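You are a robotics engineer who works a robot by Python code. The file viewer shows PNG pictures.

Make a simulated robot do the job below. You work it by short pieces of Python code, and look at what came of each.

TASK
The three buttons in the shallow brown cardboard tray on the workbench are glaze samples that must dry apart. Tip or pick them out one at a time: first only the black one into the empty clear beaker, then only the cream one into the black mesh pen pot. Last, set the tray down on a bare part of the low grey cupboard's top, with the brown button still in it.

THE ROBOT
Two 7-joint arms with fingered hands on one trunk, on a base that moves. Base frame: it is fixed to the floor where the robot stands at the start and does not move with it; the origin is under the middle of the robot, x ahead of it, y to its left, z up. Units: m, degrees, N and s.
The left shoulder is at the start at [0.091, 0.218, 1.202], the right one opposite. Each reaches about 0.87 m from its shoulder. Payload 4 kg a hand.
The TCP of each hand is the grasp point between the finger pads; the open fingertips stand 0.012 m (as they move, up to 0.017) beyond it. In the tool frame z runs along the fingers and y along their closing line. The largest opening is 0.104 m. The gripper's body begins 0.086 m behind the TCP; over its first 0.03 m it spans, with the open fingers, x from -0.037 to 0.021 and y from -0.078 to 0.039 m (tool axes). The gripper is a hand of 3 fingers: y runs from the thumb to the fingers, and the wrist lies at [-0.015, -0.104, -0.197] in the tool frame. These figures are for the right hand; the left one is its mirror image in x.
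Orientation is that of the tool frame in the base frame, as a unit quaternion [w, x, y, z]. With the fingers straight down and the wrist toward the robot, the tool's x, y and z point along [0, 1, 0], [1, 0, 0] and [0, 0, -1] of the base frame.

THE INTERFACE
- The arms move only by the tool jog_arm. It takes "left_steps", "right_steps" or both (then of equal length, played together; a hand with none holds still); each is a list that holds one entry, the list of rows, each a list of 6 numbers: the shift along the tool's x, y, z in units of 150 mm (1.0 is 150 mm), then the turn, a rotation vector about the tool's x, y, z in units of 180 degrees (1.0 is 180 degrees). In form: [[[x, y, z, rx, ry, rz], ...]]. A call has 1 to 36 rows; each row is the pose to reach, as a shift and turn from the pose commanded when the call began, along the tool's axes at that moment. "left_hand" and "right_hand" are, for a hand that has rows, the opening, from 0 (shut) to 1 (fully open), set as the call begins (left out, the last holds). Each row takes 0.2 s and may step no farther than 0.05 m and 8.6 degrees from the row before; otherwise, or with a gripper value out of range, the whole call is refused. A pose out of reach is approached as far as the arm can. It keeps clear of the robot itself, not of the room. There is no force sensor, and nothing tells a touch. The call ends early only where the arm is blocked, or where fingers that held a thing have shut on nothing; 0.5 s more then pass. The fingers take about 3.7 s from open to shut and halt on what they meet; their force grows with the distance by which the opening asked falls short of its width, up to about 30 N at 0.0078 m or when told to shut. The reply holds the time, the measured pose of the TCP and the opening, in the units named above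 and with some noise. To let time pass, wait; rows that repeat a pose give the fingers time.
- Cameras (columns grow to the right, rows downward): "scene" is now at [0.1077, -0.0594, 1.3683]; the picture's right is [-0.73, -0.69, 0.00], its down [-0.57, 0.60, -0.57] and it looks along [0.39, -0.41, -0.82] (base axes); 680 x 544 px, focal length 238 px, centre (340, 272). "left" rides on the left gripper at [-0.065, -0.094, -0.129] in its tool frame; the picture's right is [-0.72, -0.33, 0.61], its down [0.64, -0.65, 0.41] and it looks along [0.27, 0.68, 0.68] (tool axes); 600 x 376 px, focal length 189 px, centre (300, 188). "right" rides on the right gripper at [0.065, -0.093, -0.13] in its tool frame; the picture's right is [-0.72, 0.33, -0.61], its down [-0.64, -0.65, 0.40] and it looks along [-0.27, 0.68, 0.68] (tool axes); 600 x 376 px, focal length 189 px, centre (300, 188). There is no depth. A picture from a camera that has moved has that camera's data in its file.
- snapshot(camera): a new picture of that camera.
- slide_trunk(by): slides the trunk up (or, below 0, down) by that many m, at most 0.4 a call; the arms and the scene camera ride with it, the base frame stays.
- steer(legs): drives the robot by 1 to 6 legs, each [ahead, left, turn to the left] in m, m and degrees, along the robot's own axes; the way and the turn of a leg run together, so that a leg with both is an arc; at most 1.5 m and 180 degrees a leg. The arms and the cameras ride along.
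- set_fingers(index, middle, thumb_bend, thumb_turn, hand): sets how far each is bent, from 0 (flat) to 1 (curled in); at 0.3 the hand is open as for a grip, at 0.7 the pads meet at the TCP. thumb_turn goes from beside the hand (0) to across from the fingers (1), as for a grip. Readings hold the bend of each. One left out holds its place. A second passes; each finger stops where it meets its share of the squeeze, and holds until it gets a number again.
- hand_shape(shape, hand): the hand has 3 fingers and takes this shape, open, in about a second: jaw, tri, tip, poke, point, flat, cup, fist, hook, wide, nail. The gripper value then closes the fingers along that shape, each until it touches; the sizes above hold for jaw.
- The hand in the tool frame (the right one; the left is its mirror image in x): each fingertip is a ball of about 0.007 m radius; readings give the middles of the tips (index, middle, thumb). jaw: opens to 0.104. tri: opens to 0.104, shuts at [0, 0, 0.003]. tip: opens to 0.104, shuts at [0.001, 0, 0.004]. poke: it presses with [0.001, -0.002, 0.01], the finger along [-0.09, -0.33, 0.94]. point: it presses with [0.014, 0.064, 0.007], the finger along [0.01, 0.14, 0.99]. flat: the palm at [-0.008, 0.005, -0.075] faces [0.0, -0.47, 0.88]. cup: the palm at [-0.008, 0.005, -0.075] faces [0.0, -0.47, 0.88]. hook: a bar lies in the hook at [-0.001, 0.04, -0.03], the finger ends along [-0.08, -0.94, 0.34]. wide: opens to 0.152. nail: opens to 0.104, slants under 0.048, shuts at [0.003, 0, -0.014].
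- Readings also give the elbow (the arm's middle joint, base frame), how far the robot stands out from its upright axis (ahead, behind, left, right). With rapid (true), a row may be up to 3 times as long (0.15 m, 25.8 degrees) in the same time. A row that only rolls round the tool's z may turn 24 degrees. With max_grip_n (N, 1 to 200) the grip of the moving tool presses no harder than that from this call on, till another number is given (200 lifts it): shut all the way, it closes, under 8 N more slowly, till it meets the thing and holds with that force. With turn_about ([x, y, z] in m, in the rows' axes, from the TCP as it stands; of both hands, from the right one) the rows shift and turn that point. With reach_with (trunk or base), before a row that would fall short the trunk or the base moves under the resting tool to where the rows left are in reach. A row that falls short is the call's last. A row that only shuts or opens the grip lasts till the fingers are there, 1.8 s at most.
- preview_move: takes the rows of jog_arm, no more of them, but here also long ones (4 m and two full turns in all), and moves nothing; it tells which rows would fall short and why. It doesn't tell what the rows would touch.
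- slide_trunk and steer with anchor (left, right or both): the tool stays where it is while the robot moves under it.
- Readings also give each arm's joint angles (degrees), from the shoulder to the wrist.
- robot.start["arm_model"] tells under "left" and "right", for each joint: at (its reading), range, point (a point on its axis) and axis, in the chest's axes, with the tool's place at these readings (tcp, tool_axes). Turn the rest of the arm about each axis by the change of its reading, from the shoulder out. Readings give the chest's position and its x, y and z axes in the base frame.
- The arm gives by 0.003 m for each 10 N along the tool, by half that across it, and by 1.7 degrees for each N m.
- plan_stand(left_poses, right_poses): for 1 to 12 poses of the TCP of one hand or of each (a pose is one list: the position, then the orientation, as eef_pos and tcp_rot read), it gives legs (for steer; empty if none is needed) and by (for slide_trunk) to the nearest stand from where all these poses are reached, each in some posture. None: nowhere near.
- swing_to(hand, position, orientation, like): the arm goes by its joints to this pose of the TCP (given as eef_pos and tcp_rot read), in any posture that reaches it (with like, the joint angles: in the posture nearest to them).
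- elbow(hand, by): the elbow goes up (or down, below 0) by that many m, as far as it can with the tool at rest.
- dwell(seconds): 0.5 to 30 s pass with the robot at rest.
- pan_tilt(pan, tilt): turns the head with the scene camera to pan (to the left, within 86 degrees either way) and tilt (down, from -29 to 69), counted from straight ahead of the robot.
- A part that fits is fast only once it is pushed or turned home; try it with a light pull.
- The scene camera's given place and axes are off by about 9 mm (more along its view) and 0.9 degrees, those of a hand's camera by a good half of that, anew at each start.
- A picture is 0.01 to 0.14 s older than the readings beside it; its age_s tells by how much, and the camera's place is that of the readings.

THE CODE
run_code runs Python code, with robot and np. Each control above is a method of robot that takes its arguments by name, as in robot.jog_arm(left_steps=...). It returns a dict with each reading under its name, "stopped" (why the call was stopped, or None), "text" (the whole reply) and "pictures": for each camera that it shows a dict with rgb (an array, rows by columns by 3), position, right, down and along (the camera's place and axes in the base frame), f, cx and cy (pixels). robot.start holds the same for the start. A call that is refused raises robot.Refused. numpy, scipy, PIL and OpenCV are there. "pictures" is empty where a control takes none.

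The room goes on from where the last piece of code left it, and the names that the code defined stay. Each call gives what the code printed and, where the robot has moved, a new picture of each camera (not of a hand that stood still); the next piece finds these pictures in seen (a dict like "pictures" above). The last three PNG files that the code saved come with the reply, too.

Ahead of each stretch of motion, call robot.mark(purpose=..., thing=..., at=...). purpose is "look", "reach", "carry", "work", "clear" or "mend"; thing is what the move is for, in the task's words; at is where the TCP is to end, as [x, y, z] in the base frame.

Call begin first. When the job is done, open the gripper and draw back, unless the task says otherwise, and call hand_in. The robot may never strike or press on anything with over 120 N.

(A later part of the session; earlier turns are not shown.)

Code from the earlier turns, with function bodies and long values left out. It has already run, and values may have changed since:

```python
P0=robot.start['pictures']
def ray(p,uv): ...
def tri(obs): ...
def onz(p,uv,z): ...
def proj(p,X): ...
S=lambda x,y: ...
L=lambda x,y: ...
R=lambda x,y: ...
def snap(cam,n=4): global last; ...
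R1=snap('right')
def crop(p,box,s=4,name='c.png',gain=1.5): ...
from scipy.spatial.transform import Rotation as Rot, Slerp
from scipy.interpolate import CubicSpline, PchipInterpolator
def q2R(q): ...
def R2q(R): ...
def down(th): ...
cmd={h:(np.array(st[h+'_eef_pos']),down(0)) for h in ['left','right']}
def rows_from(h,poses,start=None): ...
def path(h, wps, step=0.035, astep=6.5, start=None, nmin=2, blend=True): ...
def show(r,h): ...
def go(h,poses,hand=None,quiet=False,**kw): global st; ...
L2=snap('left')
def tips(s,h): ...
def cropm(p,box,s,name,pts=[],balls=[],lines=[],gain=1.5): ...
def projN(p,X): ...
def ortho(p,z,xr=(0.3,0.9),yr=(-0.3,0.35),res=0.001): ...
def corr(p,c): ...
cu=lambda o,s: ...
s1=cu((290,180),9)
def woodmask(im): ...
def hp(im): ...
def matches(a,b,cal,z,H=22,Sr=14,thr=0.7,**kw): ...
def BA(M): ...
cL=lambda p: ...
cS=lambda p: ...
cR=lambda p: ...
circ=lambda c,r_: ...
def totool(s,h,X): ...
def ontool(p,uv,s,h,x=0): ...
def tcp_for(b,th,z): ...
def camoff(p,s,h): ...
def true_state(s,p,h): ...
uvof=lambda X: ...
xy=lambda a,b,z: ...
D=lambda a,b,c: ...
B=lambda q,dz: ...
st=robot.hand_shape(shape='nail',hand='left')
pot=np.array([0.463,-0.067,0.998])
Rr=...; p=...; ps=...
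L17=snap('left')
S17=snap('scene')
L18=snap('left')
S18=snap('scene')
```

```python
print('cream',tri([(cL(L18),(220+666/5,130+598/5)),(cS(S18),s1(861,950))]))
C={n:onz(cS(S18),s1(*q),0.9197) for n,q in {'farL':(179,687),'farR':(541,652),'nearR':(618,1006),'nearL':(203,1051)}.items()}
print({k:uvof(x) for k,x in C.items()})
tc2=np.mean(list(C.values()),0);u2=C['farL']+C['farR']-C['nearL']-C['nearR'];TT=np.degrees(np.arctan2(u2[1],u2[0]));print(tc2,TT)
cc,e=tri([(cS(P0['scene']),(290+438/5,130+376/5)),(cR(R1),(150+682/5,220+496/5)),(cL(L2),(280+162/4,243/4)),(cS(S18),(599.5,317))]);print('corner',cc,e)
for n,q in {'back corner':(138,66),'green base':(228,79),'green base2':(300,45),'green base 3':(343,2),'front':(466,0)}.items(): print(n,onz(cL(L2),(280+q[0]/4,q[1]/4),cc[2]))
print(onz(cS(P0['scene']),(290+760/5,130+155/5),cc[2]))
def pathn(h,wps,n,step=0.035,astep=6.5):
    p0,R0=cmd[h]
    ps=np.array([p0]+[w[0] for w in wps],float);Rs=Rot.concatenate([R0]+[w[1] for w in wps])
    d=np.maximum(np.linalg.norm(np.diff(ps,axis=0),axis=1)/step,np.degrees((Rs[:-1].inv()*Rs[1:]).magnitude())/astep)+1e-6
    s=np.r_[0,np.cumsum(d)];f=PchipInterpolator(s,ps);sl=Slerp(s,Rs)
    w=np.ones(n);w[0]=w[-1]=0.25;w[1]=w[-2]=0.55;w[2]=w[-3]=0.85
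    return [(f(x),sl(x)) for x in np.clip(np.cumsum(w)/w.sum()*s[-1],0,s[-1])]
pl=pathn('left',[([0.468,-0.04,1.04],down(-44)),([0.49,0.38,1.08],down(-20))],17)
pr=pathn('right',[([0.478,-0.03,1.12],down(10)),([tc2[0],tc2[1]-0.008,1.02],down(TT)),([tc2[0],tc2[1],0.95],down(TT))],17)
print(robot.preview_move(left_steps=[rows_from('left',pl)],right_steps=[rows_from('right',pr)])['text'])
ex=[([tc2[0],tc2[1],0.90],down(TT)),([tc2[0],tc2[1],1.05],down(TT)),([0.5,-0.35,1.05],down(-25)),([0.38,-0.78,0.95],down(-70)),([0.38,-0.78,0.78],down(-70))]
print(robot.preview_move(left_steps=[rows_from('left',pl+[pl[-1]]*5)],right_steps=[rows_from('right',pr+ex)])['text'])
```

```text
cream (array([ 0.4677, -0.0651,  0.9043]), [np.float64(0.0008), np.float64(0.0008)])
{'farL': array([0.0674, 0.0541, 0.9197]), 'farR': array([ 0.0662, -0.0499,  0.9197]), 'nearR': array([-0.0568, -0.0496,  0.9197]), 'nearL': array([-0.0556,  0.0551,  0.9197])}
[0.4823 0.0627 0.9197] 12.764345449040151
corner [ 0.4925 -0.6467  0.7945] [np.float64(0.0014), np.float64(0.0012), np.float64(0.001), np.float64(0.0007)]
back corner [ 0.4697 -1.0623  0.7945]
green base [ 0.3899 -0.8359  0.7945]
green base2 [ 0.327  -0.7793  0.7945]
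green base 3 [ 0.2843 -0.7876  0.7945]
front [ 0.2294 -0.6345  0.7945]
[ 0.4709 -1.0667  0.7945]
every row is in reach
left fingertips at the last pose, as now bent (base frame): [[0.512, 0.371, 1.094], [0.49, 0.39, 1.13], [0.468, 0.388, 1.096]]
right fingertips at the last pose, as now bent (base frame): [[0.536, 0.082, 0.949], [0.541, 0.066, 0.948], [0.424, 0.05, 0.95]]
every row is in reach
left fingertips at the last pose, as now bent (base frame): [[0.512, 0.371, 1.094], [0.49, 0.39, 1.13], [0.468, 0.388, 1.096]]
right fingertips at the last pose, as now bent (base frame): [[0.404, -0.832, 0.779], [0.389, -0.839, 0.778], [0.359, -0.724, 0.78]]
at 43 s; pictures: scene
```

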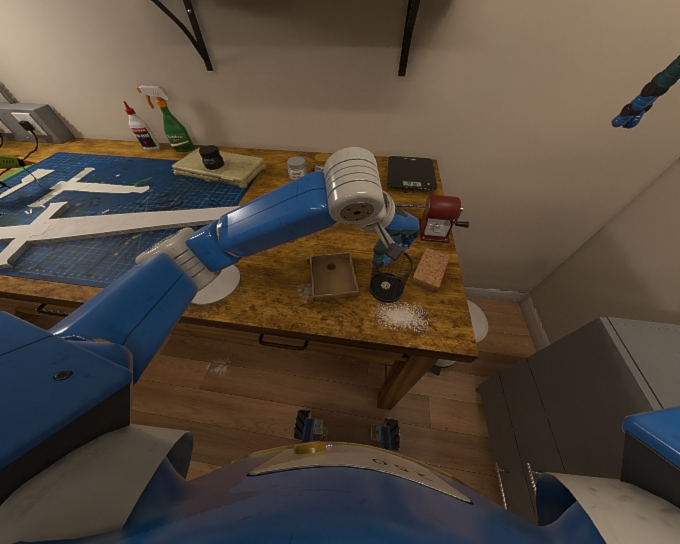

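```python
print(np.round([a[0][1]-b[0][1] for a,b in zip(pl,pr)],2))
robot.mark(purpose='reach',thing='cardboard tray',at=[float(tc2[0]),float(tc2[1]),0.903])
r=robot.hand_shape(shape='wide',hand='right');show(r,'right')
st=robot.jog_arm(left_steps=[rows_from('left',pl)],right_steps=[rows_from('right',pr)],left_hand=1.0)
cmd['left']=pl[-1];cmd['right']=pr[-1];show(st,'left');show(st,'right')
R19=snap('right');S19=snap('scene');L19=snap('left');st19=st
box2=[C[k] for k in ['nearL','nearR','farR','farL','nearL']]
bl=[(t,0.007) for t in tips(st,'right')]
cropm(cR(R19),(140,130,400,376),4,'a.png',balls=bl,lines=[box2])
cropm(cS(S19),(270,190,430,330),7,'b.png',balls=bl,lines=[box2])
cropm(cL(L19),(380,0,600,200),5,'c.png',balls=bl,lines=[box2])
```

```text
[0.27 0.25 0.24 0.22 0.21 0.2  0.19 0.19 0.19 0.19 0.2  0.21 0.22 0.25
 0.28 0.31 0.32]
t 44.0 stopped None
  eef_pos [0.4631, -0.3369, 1.2448]
  tcp_rot [-0.001, 0.707, 0.707, 0.0]
  opening 0.1508
  shape wide
  bend [0.14, 0.16, 0.0, 1.0]
  fingertips [[0.0073, 0.0821, -0.0133], [-0.0109, 0.0831, -0.0135], [0.0017, -0.0834, -0.0146]]
  joint angles [54.5, 99.1, -12.2, 115.2, 96.9, -90.8, 38.3]
  elbow [0.1477, -0.5271, 1.2742]
  cmd [ 0.4634 -0.3375  1.245 ] err [-0.0003  0.0006 -0.0002] ang [0.081 0.081 0.   ] chest [0.0026, -0.0015, 1.1793]
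t 48.5 stopped None
  eef_pos [0.4901, 0.3784, 1.0822]
  tcp_rot [-0.002, 0.82, 0.572, -0.001]
  opening 0.0976
  shape nail
  bend [0.31, 0.93, 0.33, 0.97]
  fingertips [[-0.0006, 0.0582, 0.0017], [0.009, -0.0046, -0.0463], [0.0005, -0.0606, 0.0022]]
  joint angles [14.9, 72.2, 15.7, 115.5, 81.4, -87.8, 7.0]
  elbow [0.1484, 0.529, 1.1013]
  cmd [0.49 0.38 1.08] err [ 0.0001 -0.0016  0.0022] ang [ 0.122   0.2254 -0.2038] chest [0.0033, 0.0015, 1.1796]
t 48.5 stopped None
  eef_pos [0.4797, 0.0622, 0.952]
  tcp_rot [-0.002, 0.624, 0.782, -0.001]
  opening 0.1523
  shape wide
  bend [0.14, 0.16, 0.0, 1.0]
  fingertips [[0.0073, 0.0821, -0.0133], [-0.0107, 0.0827, -0.0146], [0.0002, -0.0839, -0.0149]]
  joint angles [74.1, 32.5, -70.4, 118.0, 43.6, -89.8, 84.4]
  elbow [0.3959, -0.2977, 1.1385]
  cmd [0.4823 0.0627 0.95  ] err [-0.0026 -0.0005  0.002 ] ang [0.0535 0.2505 0.0591] chest [0.0033, 0.0015, 1.1796]
at 49 s; pictures: scene, right, left, a.png, b.png, c.png
```

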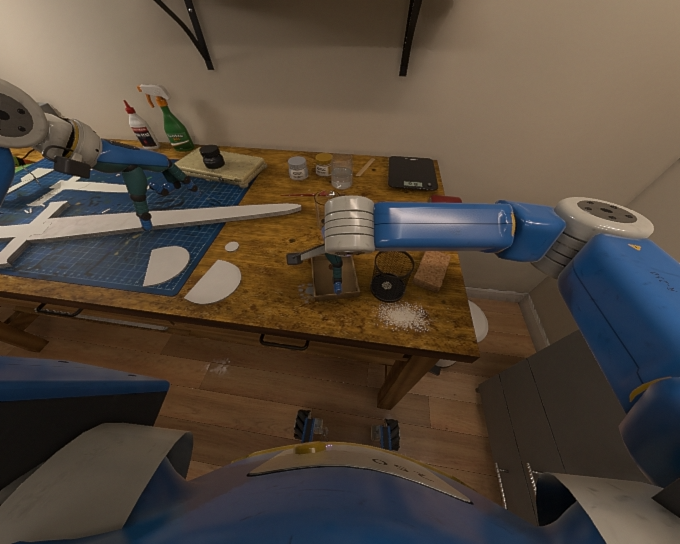

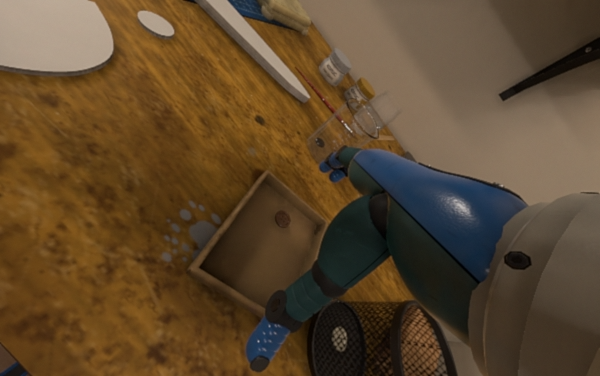

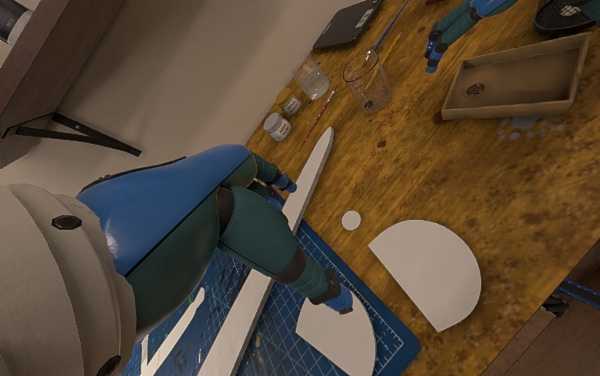

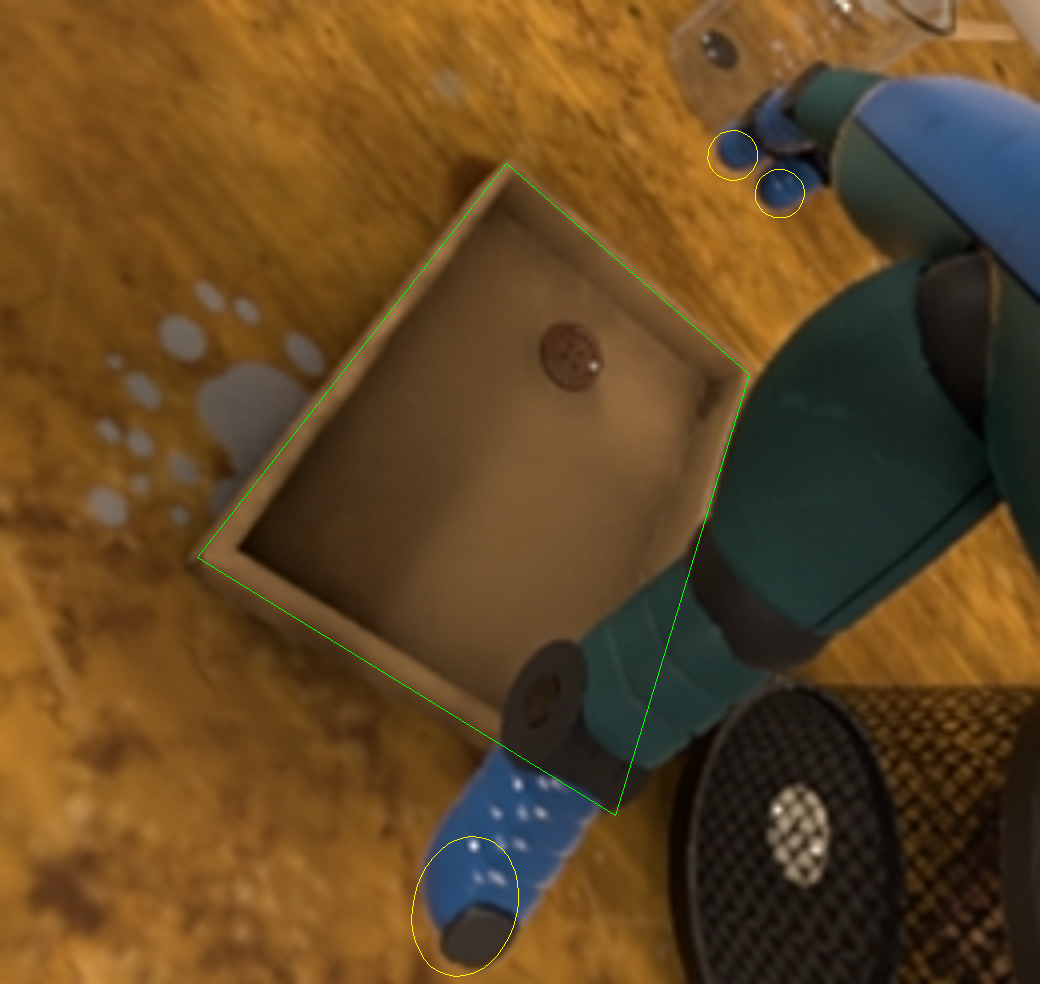

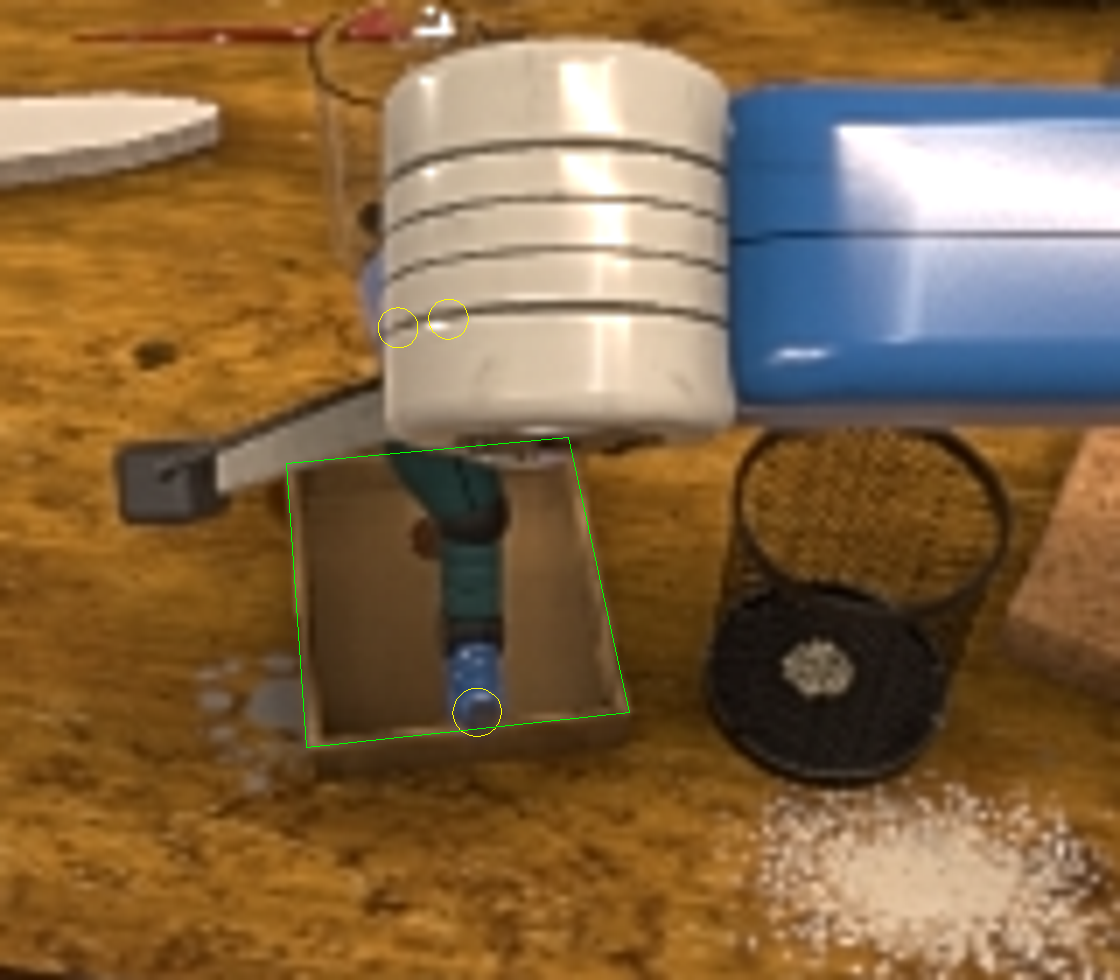

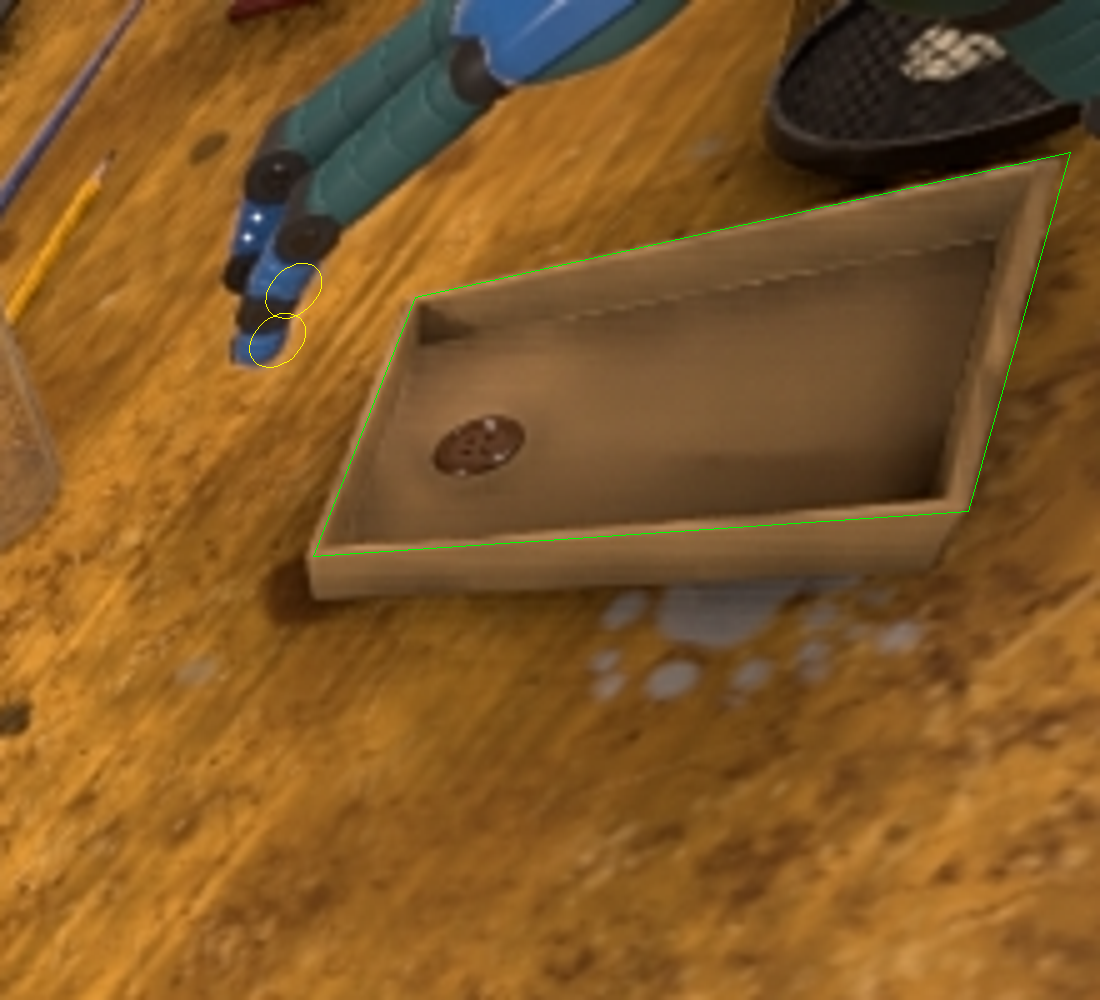

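```python
print(true_state(st,R19,'right')['right_eef_pos'])
g=np.array([tc2[0]+0.0015,tc2[1]+0.0008,0.905])
go('right',path('right',[(g,down(TT))],step=0.011),hand=0.93)
R20=snap('right');L20=snap('left')
bl=[(t,0.007) for t in tips(st,'right')];print([uvof(t) for t in tips(st,'right')])
cropm(cR(R20),(140,130,400,376),4,'a.png',balls=bl,lines=[box2])
cropm(cL(L20),(400,0,600,150),6,'c.png',balls=bl,lines=[box2])
```

```text
[0.4804 0.0631 0.9514]
t 52.9 stopped None
  eef_pos [0.4814, 0.0644, 0.9078]
  tcp_rot [-0.002, 0.624, 0.782, -0.001]
  opening 0.1416
  shape wide
  bend [0.19, 0.2, 0.0, 1.0]
  fingertips [[0.0064, 0.077, -0.0091], [-0.011, 0.0777, -0.0091], [0.001, -0.0773, -0.0098]]
  joint angles [71.0, 31.3, -75.0, 115.7, 38.2, -86.2, 85.6]
  elbow [0.3941, -0.2962, 1.1161]
  cmd [0.4838 0.0635 0.905 ] err [-0.0024  0.0009  0.0028] ang [0.0535 0.2505 0.0591] chest [0.0034, 0.0016, 1.1801]
[array([0.0819, 0.0103, 0.9166]), array([ 0.0825, -0.0071,  0.9166]), array([-0.0725,  0.0056,  0.9179])]
at 53 s; pictures: scene, right, a.png, c.png
```

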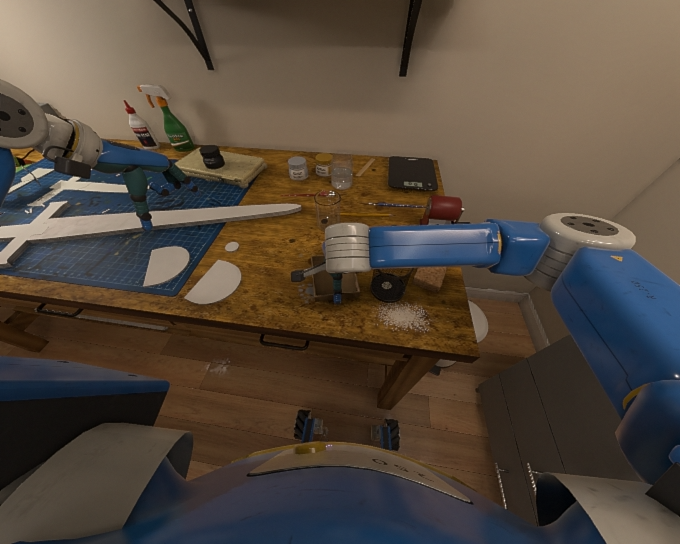

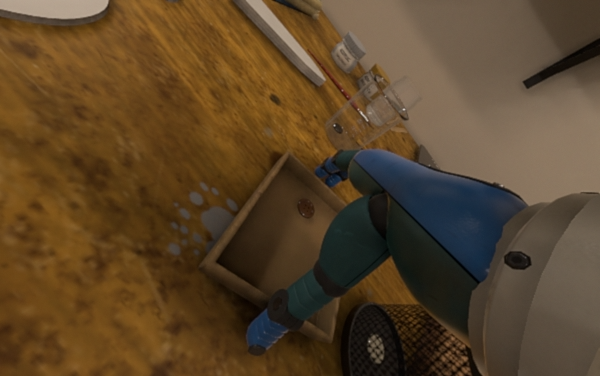

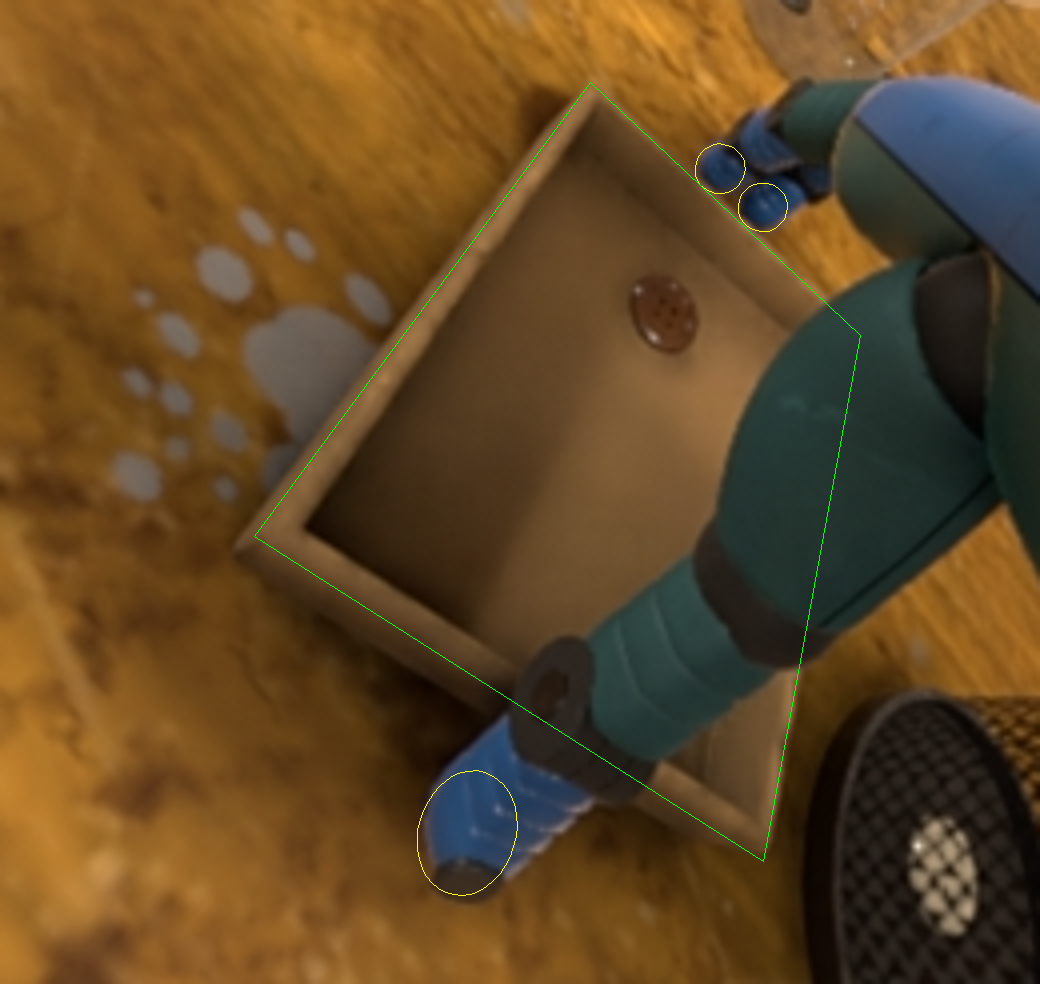

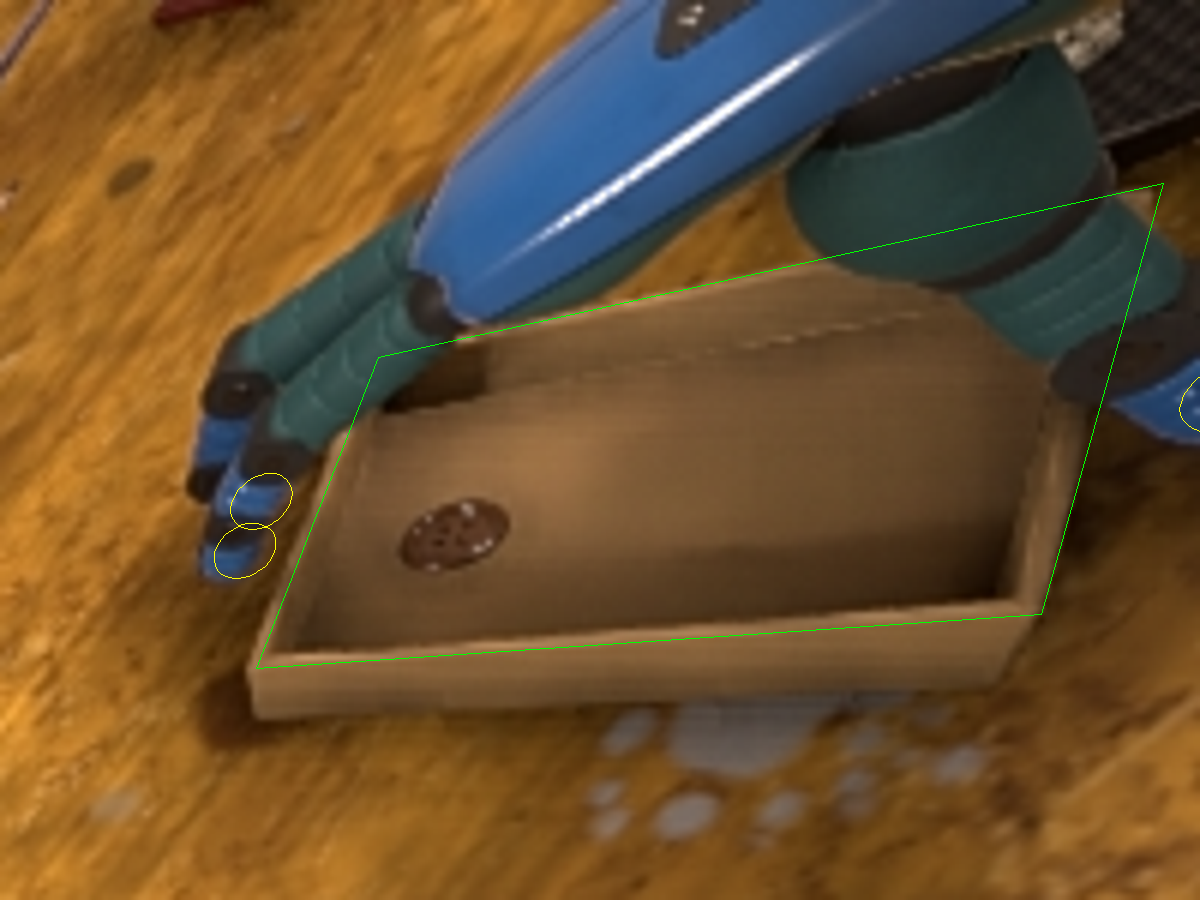

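```python
go('right',[cmd['right']],hand=0.0,max_grip_n=8)
R21=snap('right');L21=snap('left');st21=st
bl=[(t,0.007) for t in tips(st,'right')];print([uvof(t) for t in tips(st,'right')])
cropm(cR(R21),(140,130,400,376),4,'a.png',balls=bl,lines=[box2])
cropm(cL(L21),(400,0,600,150),6,'c.png',lines=[box2])
```

```text
t 57.0 stopped None
  eef_pos [0.4831, 0.0647, 0.9095]
  tcp_rot [-0.002, 0.624, 0.782, -0.001]
  opening 0.1225
  shape wide
  bend [0.26, 0.27, 0.0, 1.0]
  fingertips [[0.0055, 0.0664, -0.0018], [-0.0111, 0.0652, 0.0017], [0.0013, -0.0701, -0.0059]]
  joint angles [71.0, 31.3, -74.9, 115.8, 38.2, -86.2, 85.7]
  elbow [0.3899, -0.2947, 1.1191]
  cmd [0.4838 0.0635 0.905 ] err [-0.0007  0.0012  0.0045] ang [0.0535 0.2505 0.0591] chest [0.003, 0.0015, 1.1801]
[array([0.073 , 0.0093, 0.911 ]), array([ 0.0717, -0.0072,  0.9075]), array([-0.0635,  0.0058,  0.9157])]
at 57 s; pictures: scene, right, a.png, c.png
```

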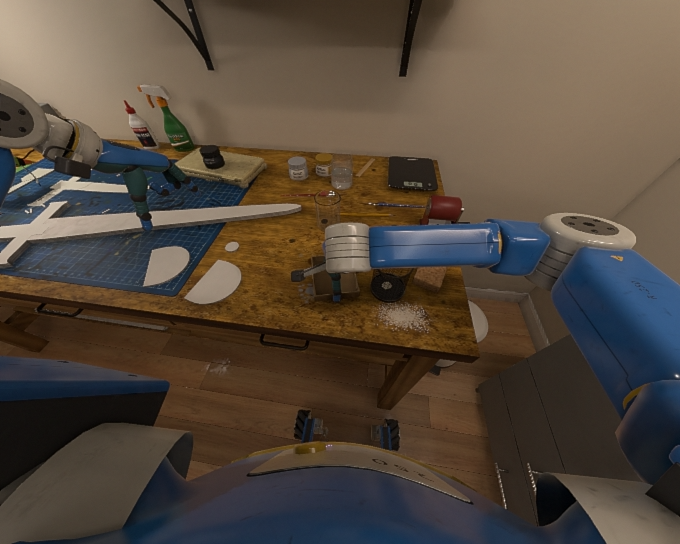

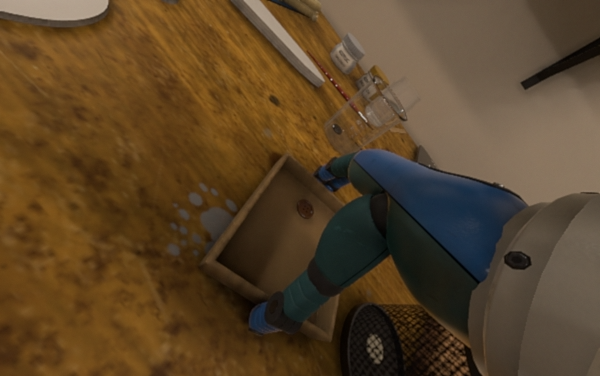

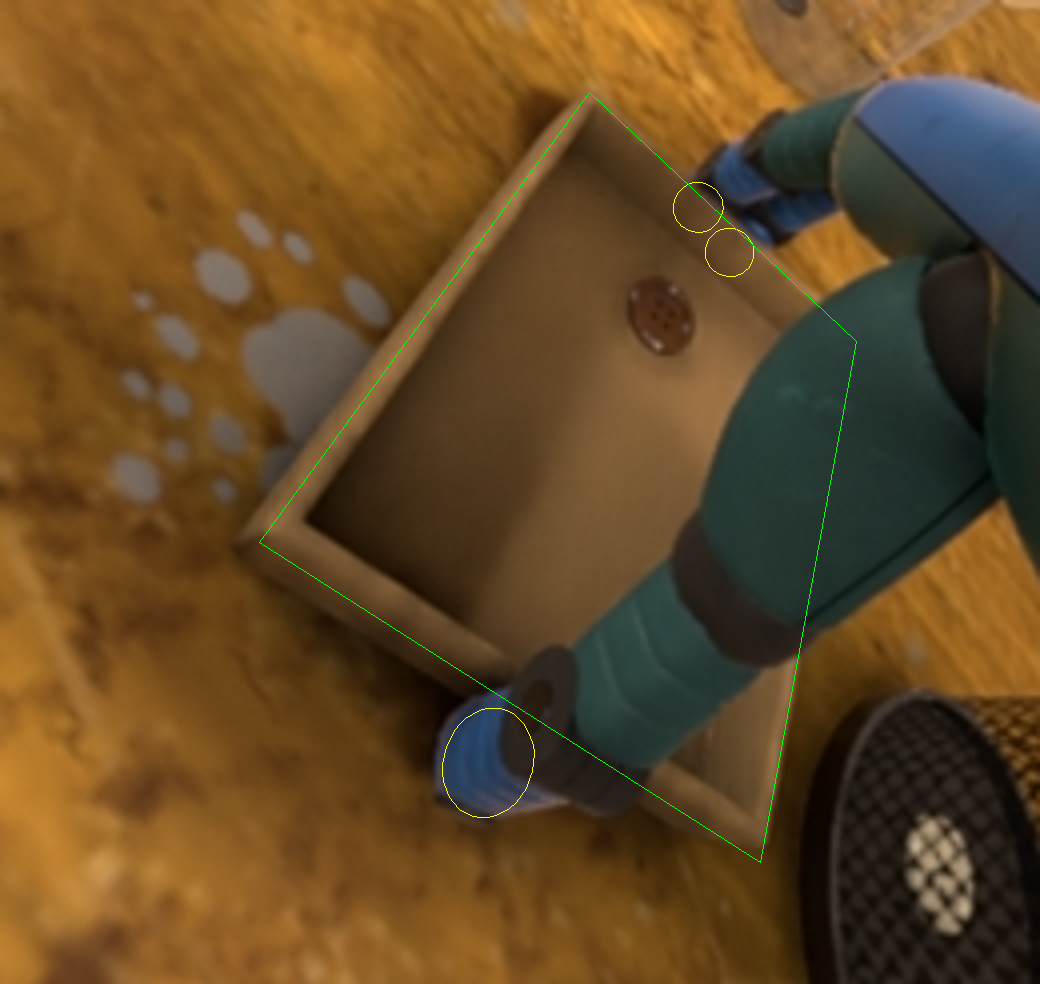

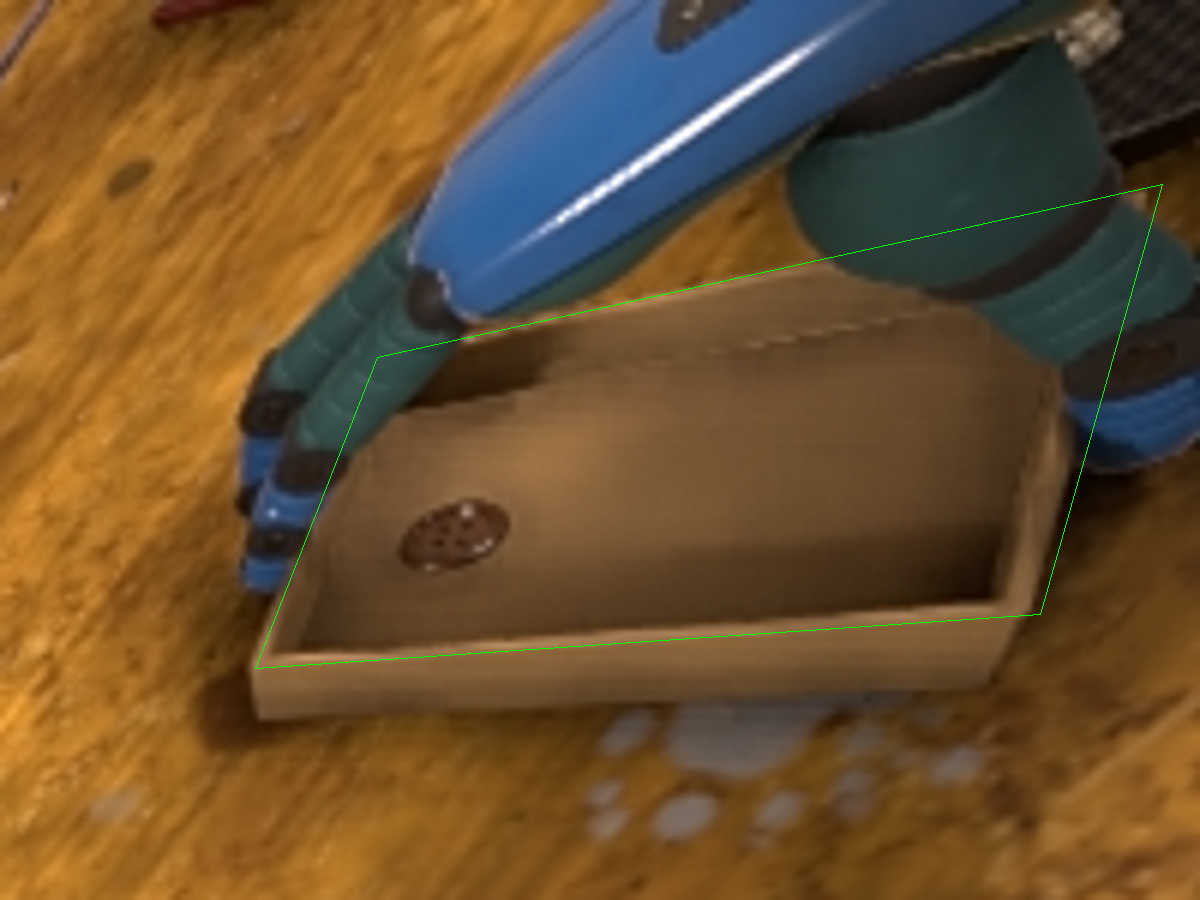

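```python
robot.mark(purpose='carry',thing='cardboard tray',at=[0.40,-0.72,0.805])
p,Rr=cmd['right']
go('right',[(p+[0,0,z],Rr) for z in [0.004,0.011,0.02,0.032,0.047,0.065,0.085,0.105,0.122,0.134,0.14]])
R22=snap('right');cropm(cR(R22),(140,130,400,376),4,'a.png')
if st['stopped'] is None:
    robot.mark(purpose='look',thing="low grey cupboard's top",at=list(map(float,cmd['right'][0])))
    r=robot.pan_tilt(pan=-70,tilt=38)
    S22=snap('scene');crop(S22,(0,0,680,544),2,'b.png')
```

```text
t 60.1 stopped None
  eef_pos [0.4826, 0.0641, 1.0483]
  tcp_rot [-0.002, 0.625, 0.781, -0.001]
  opening 0.1224
  shape wide
  bend [0.27, 0.27, 0.0, 1.0]
  fingertips [[0.0058, 0.0667, -0.0014], [-0.0108, 0.0635, 0.0021], [0.001, -0.072, -0.0047]]
  joint angles [82.2, 34.0, -61.1, 117.5, 55.7, -95.8, 81.2]
  elbow [0.4026, -0.2911, 1.1901]
  cmd [0.4838 0.0635 1.045 ] err [-0.0012  0.0006  0.0033] ang [ 0.0535  0.2505 -0.1019] chest [0.0033, 0.0017, 1.1796]
at 62 s; pictures: scene, right, a.png, b.png
```

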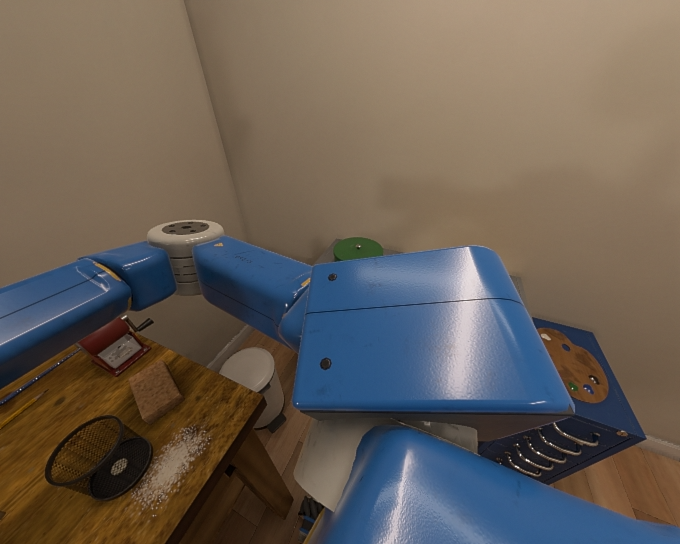

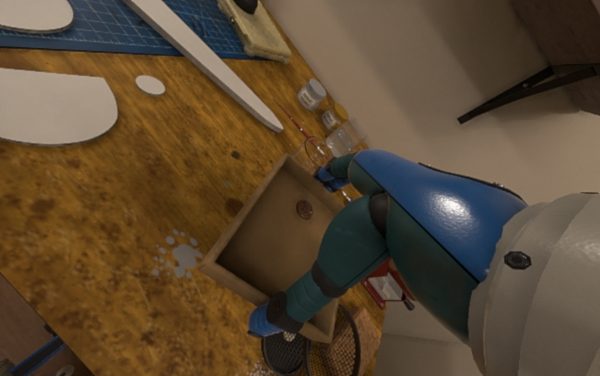

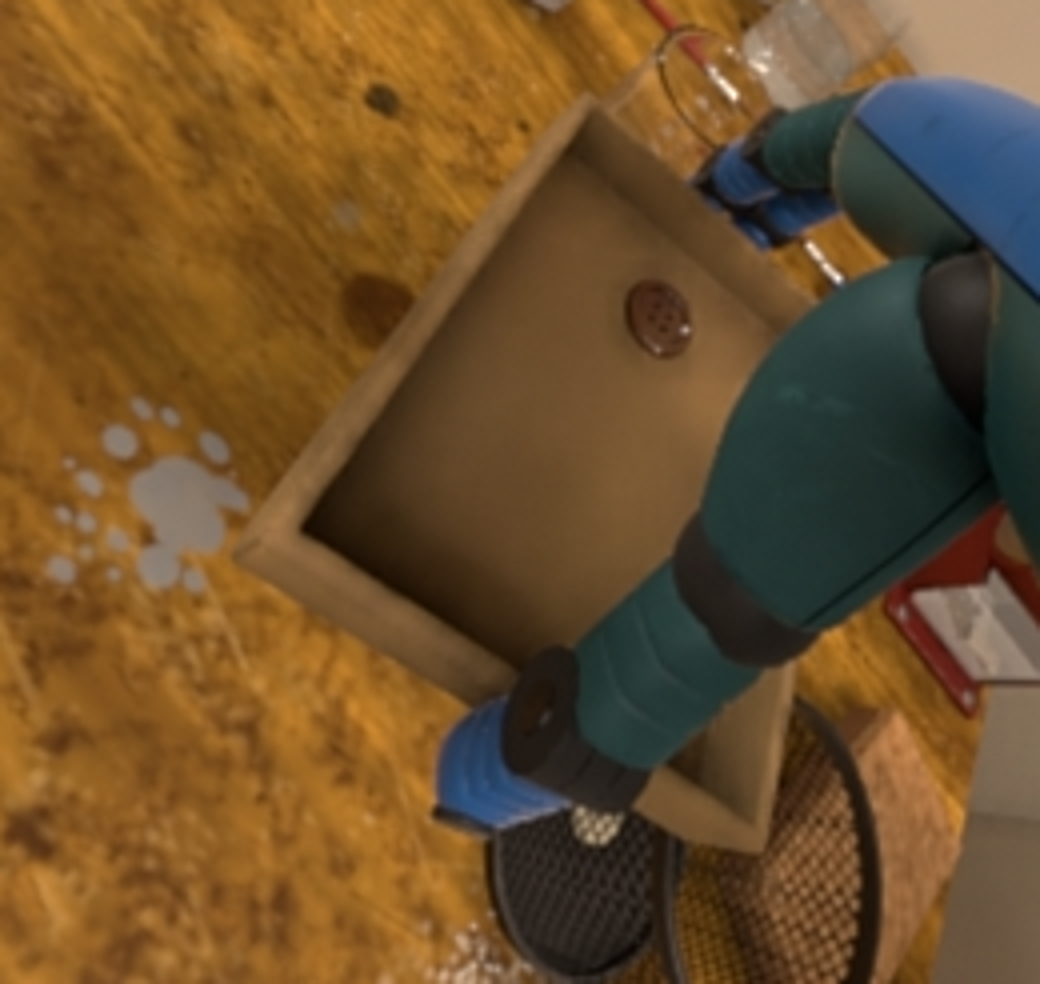

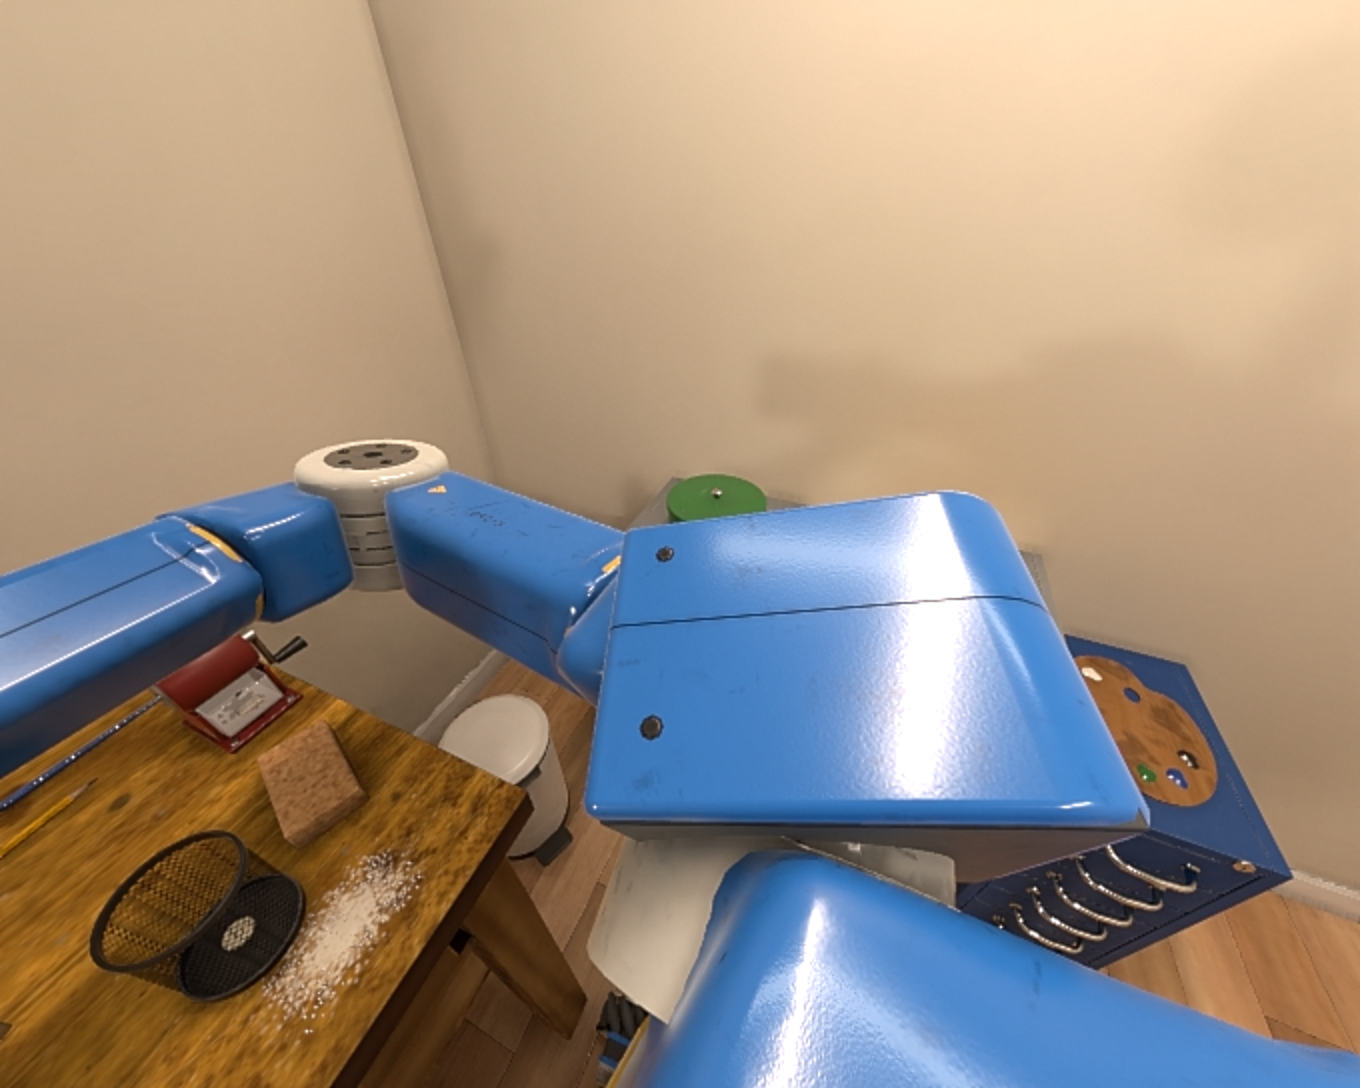

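```python
for uv in [(315,265),(400,253),(475,246),(510,272)]:
    o,d=ray(cS(S22),uv);print(uv,[np.round(o+d*(y-o[1])/d[1],3) for y in (-0.64,-0.8)])
o,d=ray(cS(S22),(358,248));print([np.round(o+d*(y-o[1])/d[1],3) for y in (-0.82,-0.86,-0.9)])
print(onz(cS(S22),(521,277),0.7945))
pc_=pathn('right',[([0.49,-0.15,1.065],down(-8)),([0.42,-0.42,1.07],down(-42)),([0.25,-0.63,1.07],down(-74)),([0.04,-0.71,1.06],down(-98))],33)
print(max(np.linalg.norm(a[0]-b[0]) for a,b in zip(pc_,pc_[1:])))
print(robot.preview_move(right_steps=[rows_from('right',pc_+[([0.11,-0.75,0.9],down(-93)),([0.11,-0.75,0.795],down(-93))])])['text'])
```

```text
(315, 265) [array([ 0.381, -0.64 ,  0.942]), array([ 0.466, -0.8  ,  0.813])]
(400, 253) [array([ 0.124, -0.64 ,  1.046]), array([ 0.134, -0.8  ,  0.946])]
(475, 246) [array([-0.041, -0.64 ,  1.102]), array([-0.078, -0.8  ,  1.019])]
(510, 272) [array([-0.133, -0.64 ,  1.05 ]), array([-0.197, -0.8  ,  0.951])]
[array([ 0.29 , -0.82 ,  0.922]), array([ 0.301, -0.86 ,  0.896]), array([ 0.312, -0.9  ,  0.871])]
[-0.3332 -1.0327  0.7945]
0.03468268773639841
right hand would fall short: row 24, 25, 26, 27, 28, 29, 30, 31, 32, 33, 34, 35 (row 24: joint 2 at its end (1 is at the shoulder); short by 0.016 m and 2.0 degrees; another posture of the arm reaches the last pose; with reach_with the robot looks for a place from which the rows are in reach)
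right fingertips at the last pose, as now bent (base frame): [[0.111, -0.815, 0.799], [0.094, -0.813, 0.795], [0.113, -0.677, 0.803]]
at 64 s; pictures: scene
```

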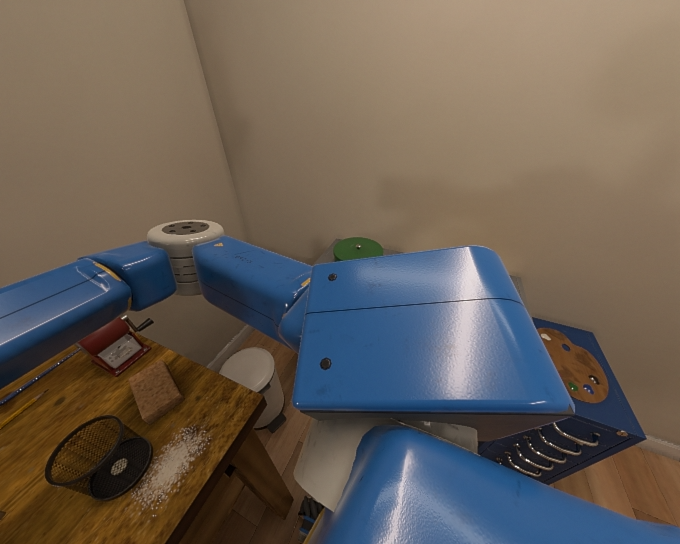

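```python
def tryp(wps,end,n=33):
    ps=pathn('right',wps,n)
    t=robot.preview_move(right_steps=[rows_from('right',ps+end)])['text'].split('\n')[0]
    print(round(max(np.linalg.norm(a[0]-b[0]) for a,b in zip(ps,ps[1:])),3),t);return ps
for th in [-3,-30,-60,-90]:
    for xe in [0.12,0.04]:
        print(th,xe)
        k=lambda f:down(TT+(th-TT)*f)
        tryp([([0.50,-0.15,1.065],k(0.2)),([0.47,-0.45,1.06],k(0.5)),([0.31,-0.69,1.05],k(0.8)),([xe,-0.78,1.04],k(1))],[([0.11,-0.77,0.9],k(1)),([0.11,-0.77,0.795],k(1))])
```

```text
-3 0.12
0.036 every row is in reach
-3 0.04
0.039 every row is in reach
-30 0.12
0.036 every row is in reach
-30 0.04
0.039 every row is in reach
-60 0.12
0.036 every row is in reach
-60 0.04
0.039 every row is in reach
-90 0.12
0.036 right hand would fall short: row 32, 33 (row 32: joint 2 at its end (1 is at the shoulder); short by 0.019 m and 2.0 degrees; another posture of the arm reaches the last pose; with reach_with the robot looks for a place from which the rows are in reach)
-90 0.04
0.039 right hand would fall short: row 28, 29, 30, 31, 32, 33, 34 (row 28: joint 2 at its end (1 is at the shoulder); short by 0.013 m and 1.0 degrees; another posture of the arm reaches the last pose; with reach_with the robot looks for a place from which the rows are in reach)
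at 67 s; pictures: scene
```

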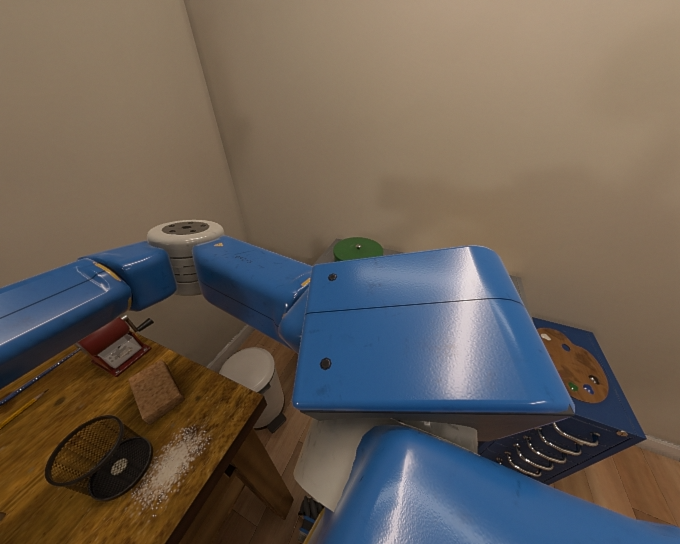

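```python
th=-3;k=lambda f:down(TT+(th-TT)*f)
wp=[([0.50,-0.15,1.065],k(0.2)),([0.48,-0.47,1.06],k(0.5)),([0.33,-0.74,1.045],k(0.8)),([0.10,-0.83,1.03],k(1))]
ps=pathn('right',wp,36)
pv=robot.preview_move(right_steps=[rows_from('right',ps)])['text'];print(pv)
if pv.startswith('every row'):
    robot.mark(purpose='carry',thing='cardboard tray',at=[0.10,-0.745,0.805])
    go('right',ps)
    R23=snap('right');S23=snap('scene');st23=st
    rect=lambda c,th,a=0.0622,b=0.052:[np.array(c)+down(th).apply([sx*b,sy*a,0]) for sx,sy in [(1,1),(1,-1),(-1,-1),(-1,1),(1,1)]]
    cropm(cR(R23),(0,0,600,376),2,'a.png',lines=[rect([0.10,-0.745,0.7945],-3),[cc,[0.2294,-0.6345,0.7945],[-0.3,-0.61,0.7945]]])
```

```text
every row is in reach
right fingertips at the last pose, as now bent (base frame): [[0.164, -0.827, 1.034], [0.162, -0.843, 1.03], [0.027, -0.825, 1.037]]
t 77.1 stopped None
  eef_pos [0.0989, -0.8287, 1.0313]
  tcp_rot [-0.002, 0.724, 0.69, 0.0]
  opening 0.1214
  shape wide
  bend [0.27, 0.27, 0.0, 1.0]
  fingertips [[0.0062, 0.0649, -0.0027], [-0.0098, 0.0635, 0.0023], [0.0013, -0.0719, -0.0051]]
  joint angles [115.3, 135.5, -125.5, 33.7, 133.1, -83.8, -81.2]
  elbow [-0.0226, -0.5191, 1.2252]
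  cmd [ 0.1  -0.83  1.03] err [-0.0011  0.0013  0.0013] ang [0.1662 0.1577 0.2451] chest [0.0005, -0.0011, 1.1799]
at 78 s; pictures: scene, right, a.png
```

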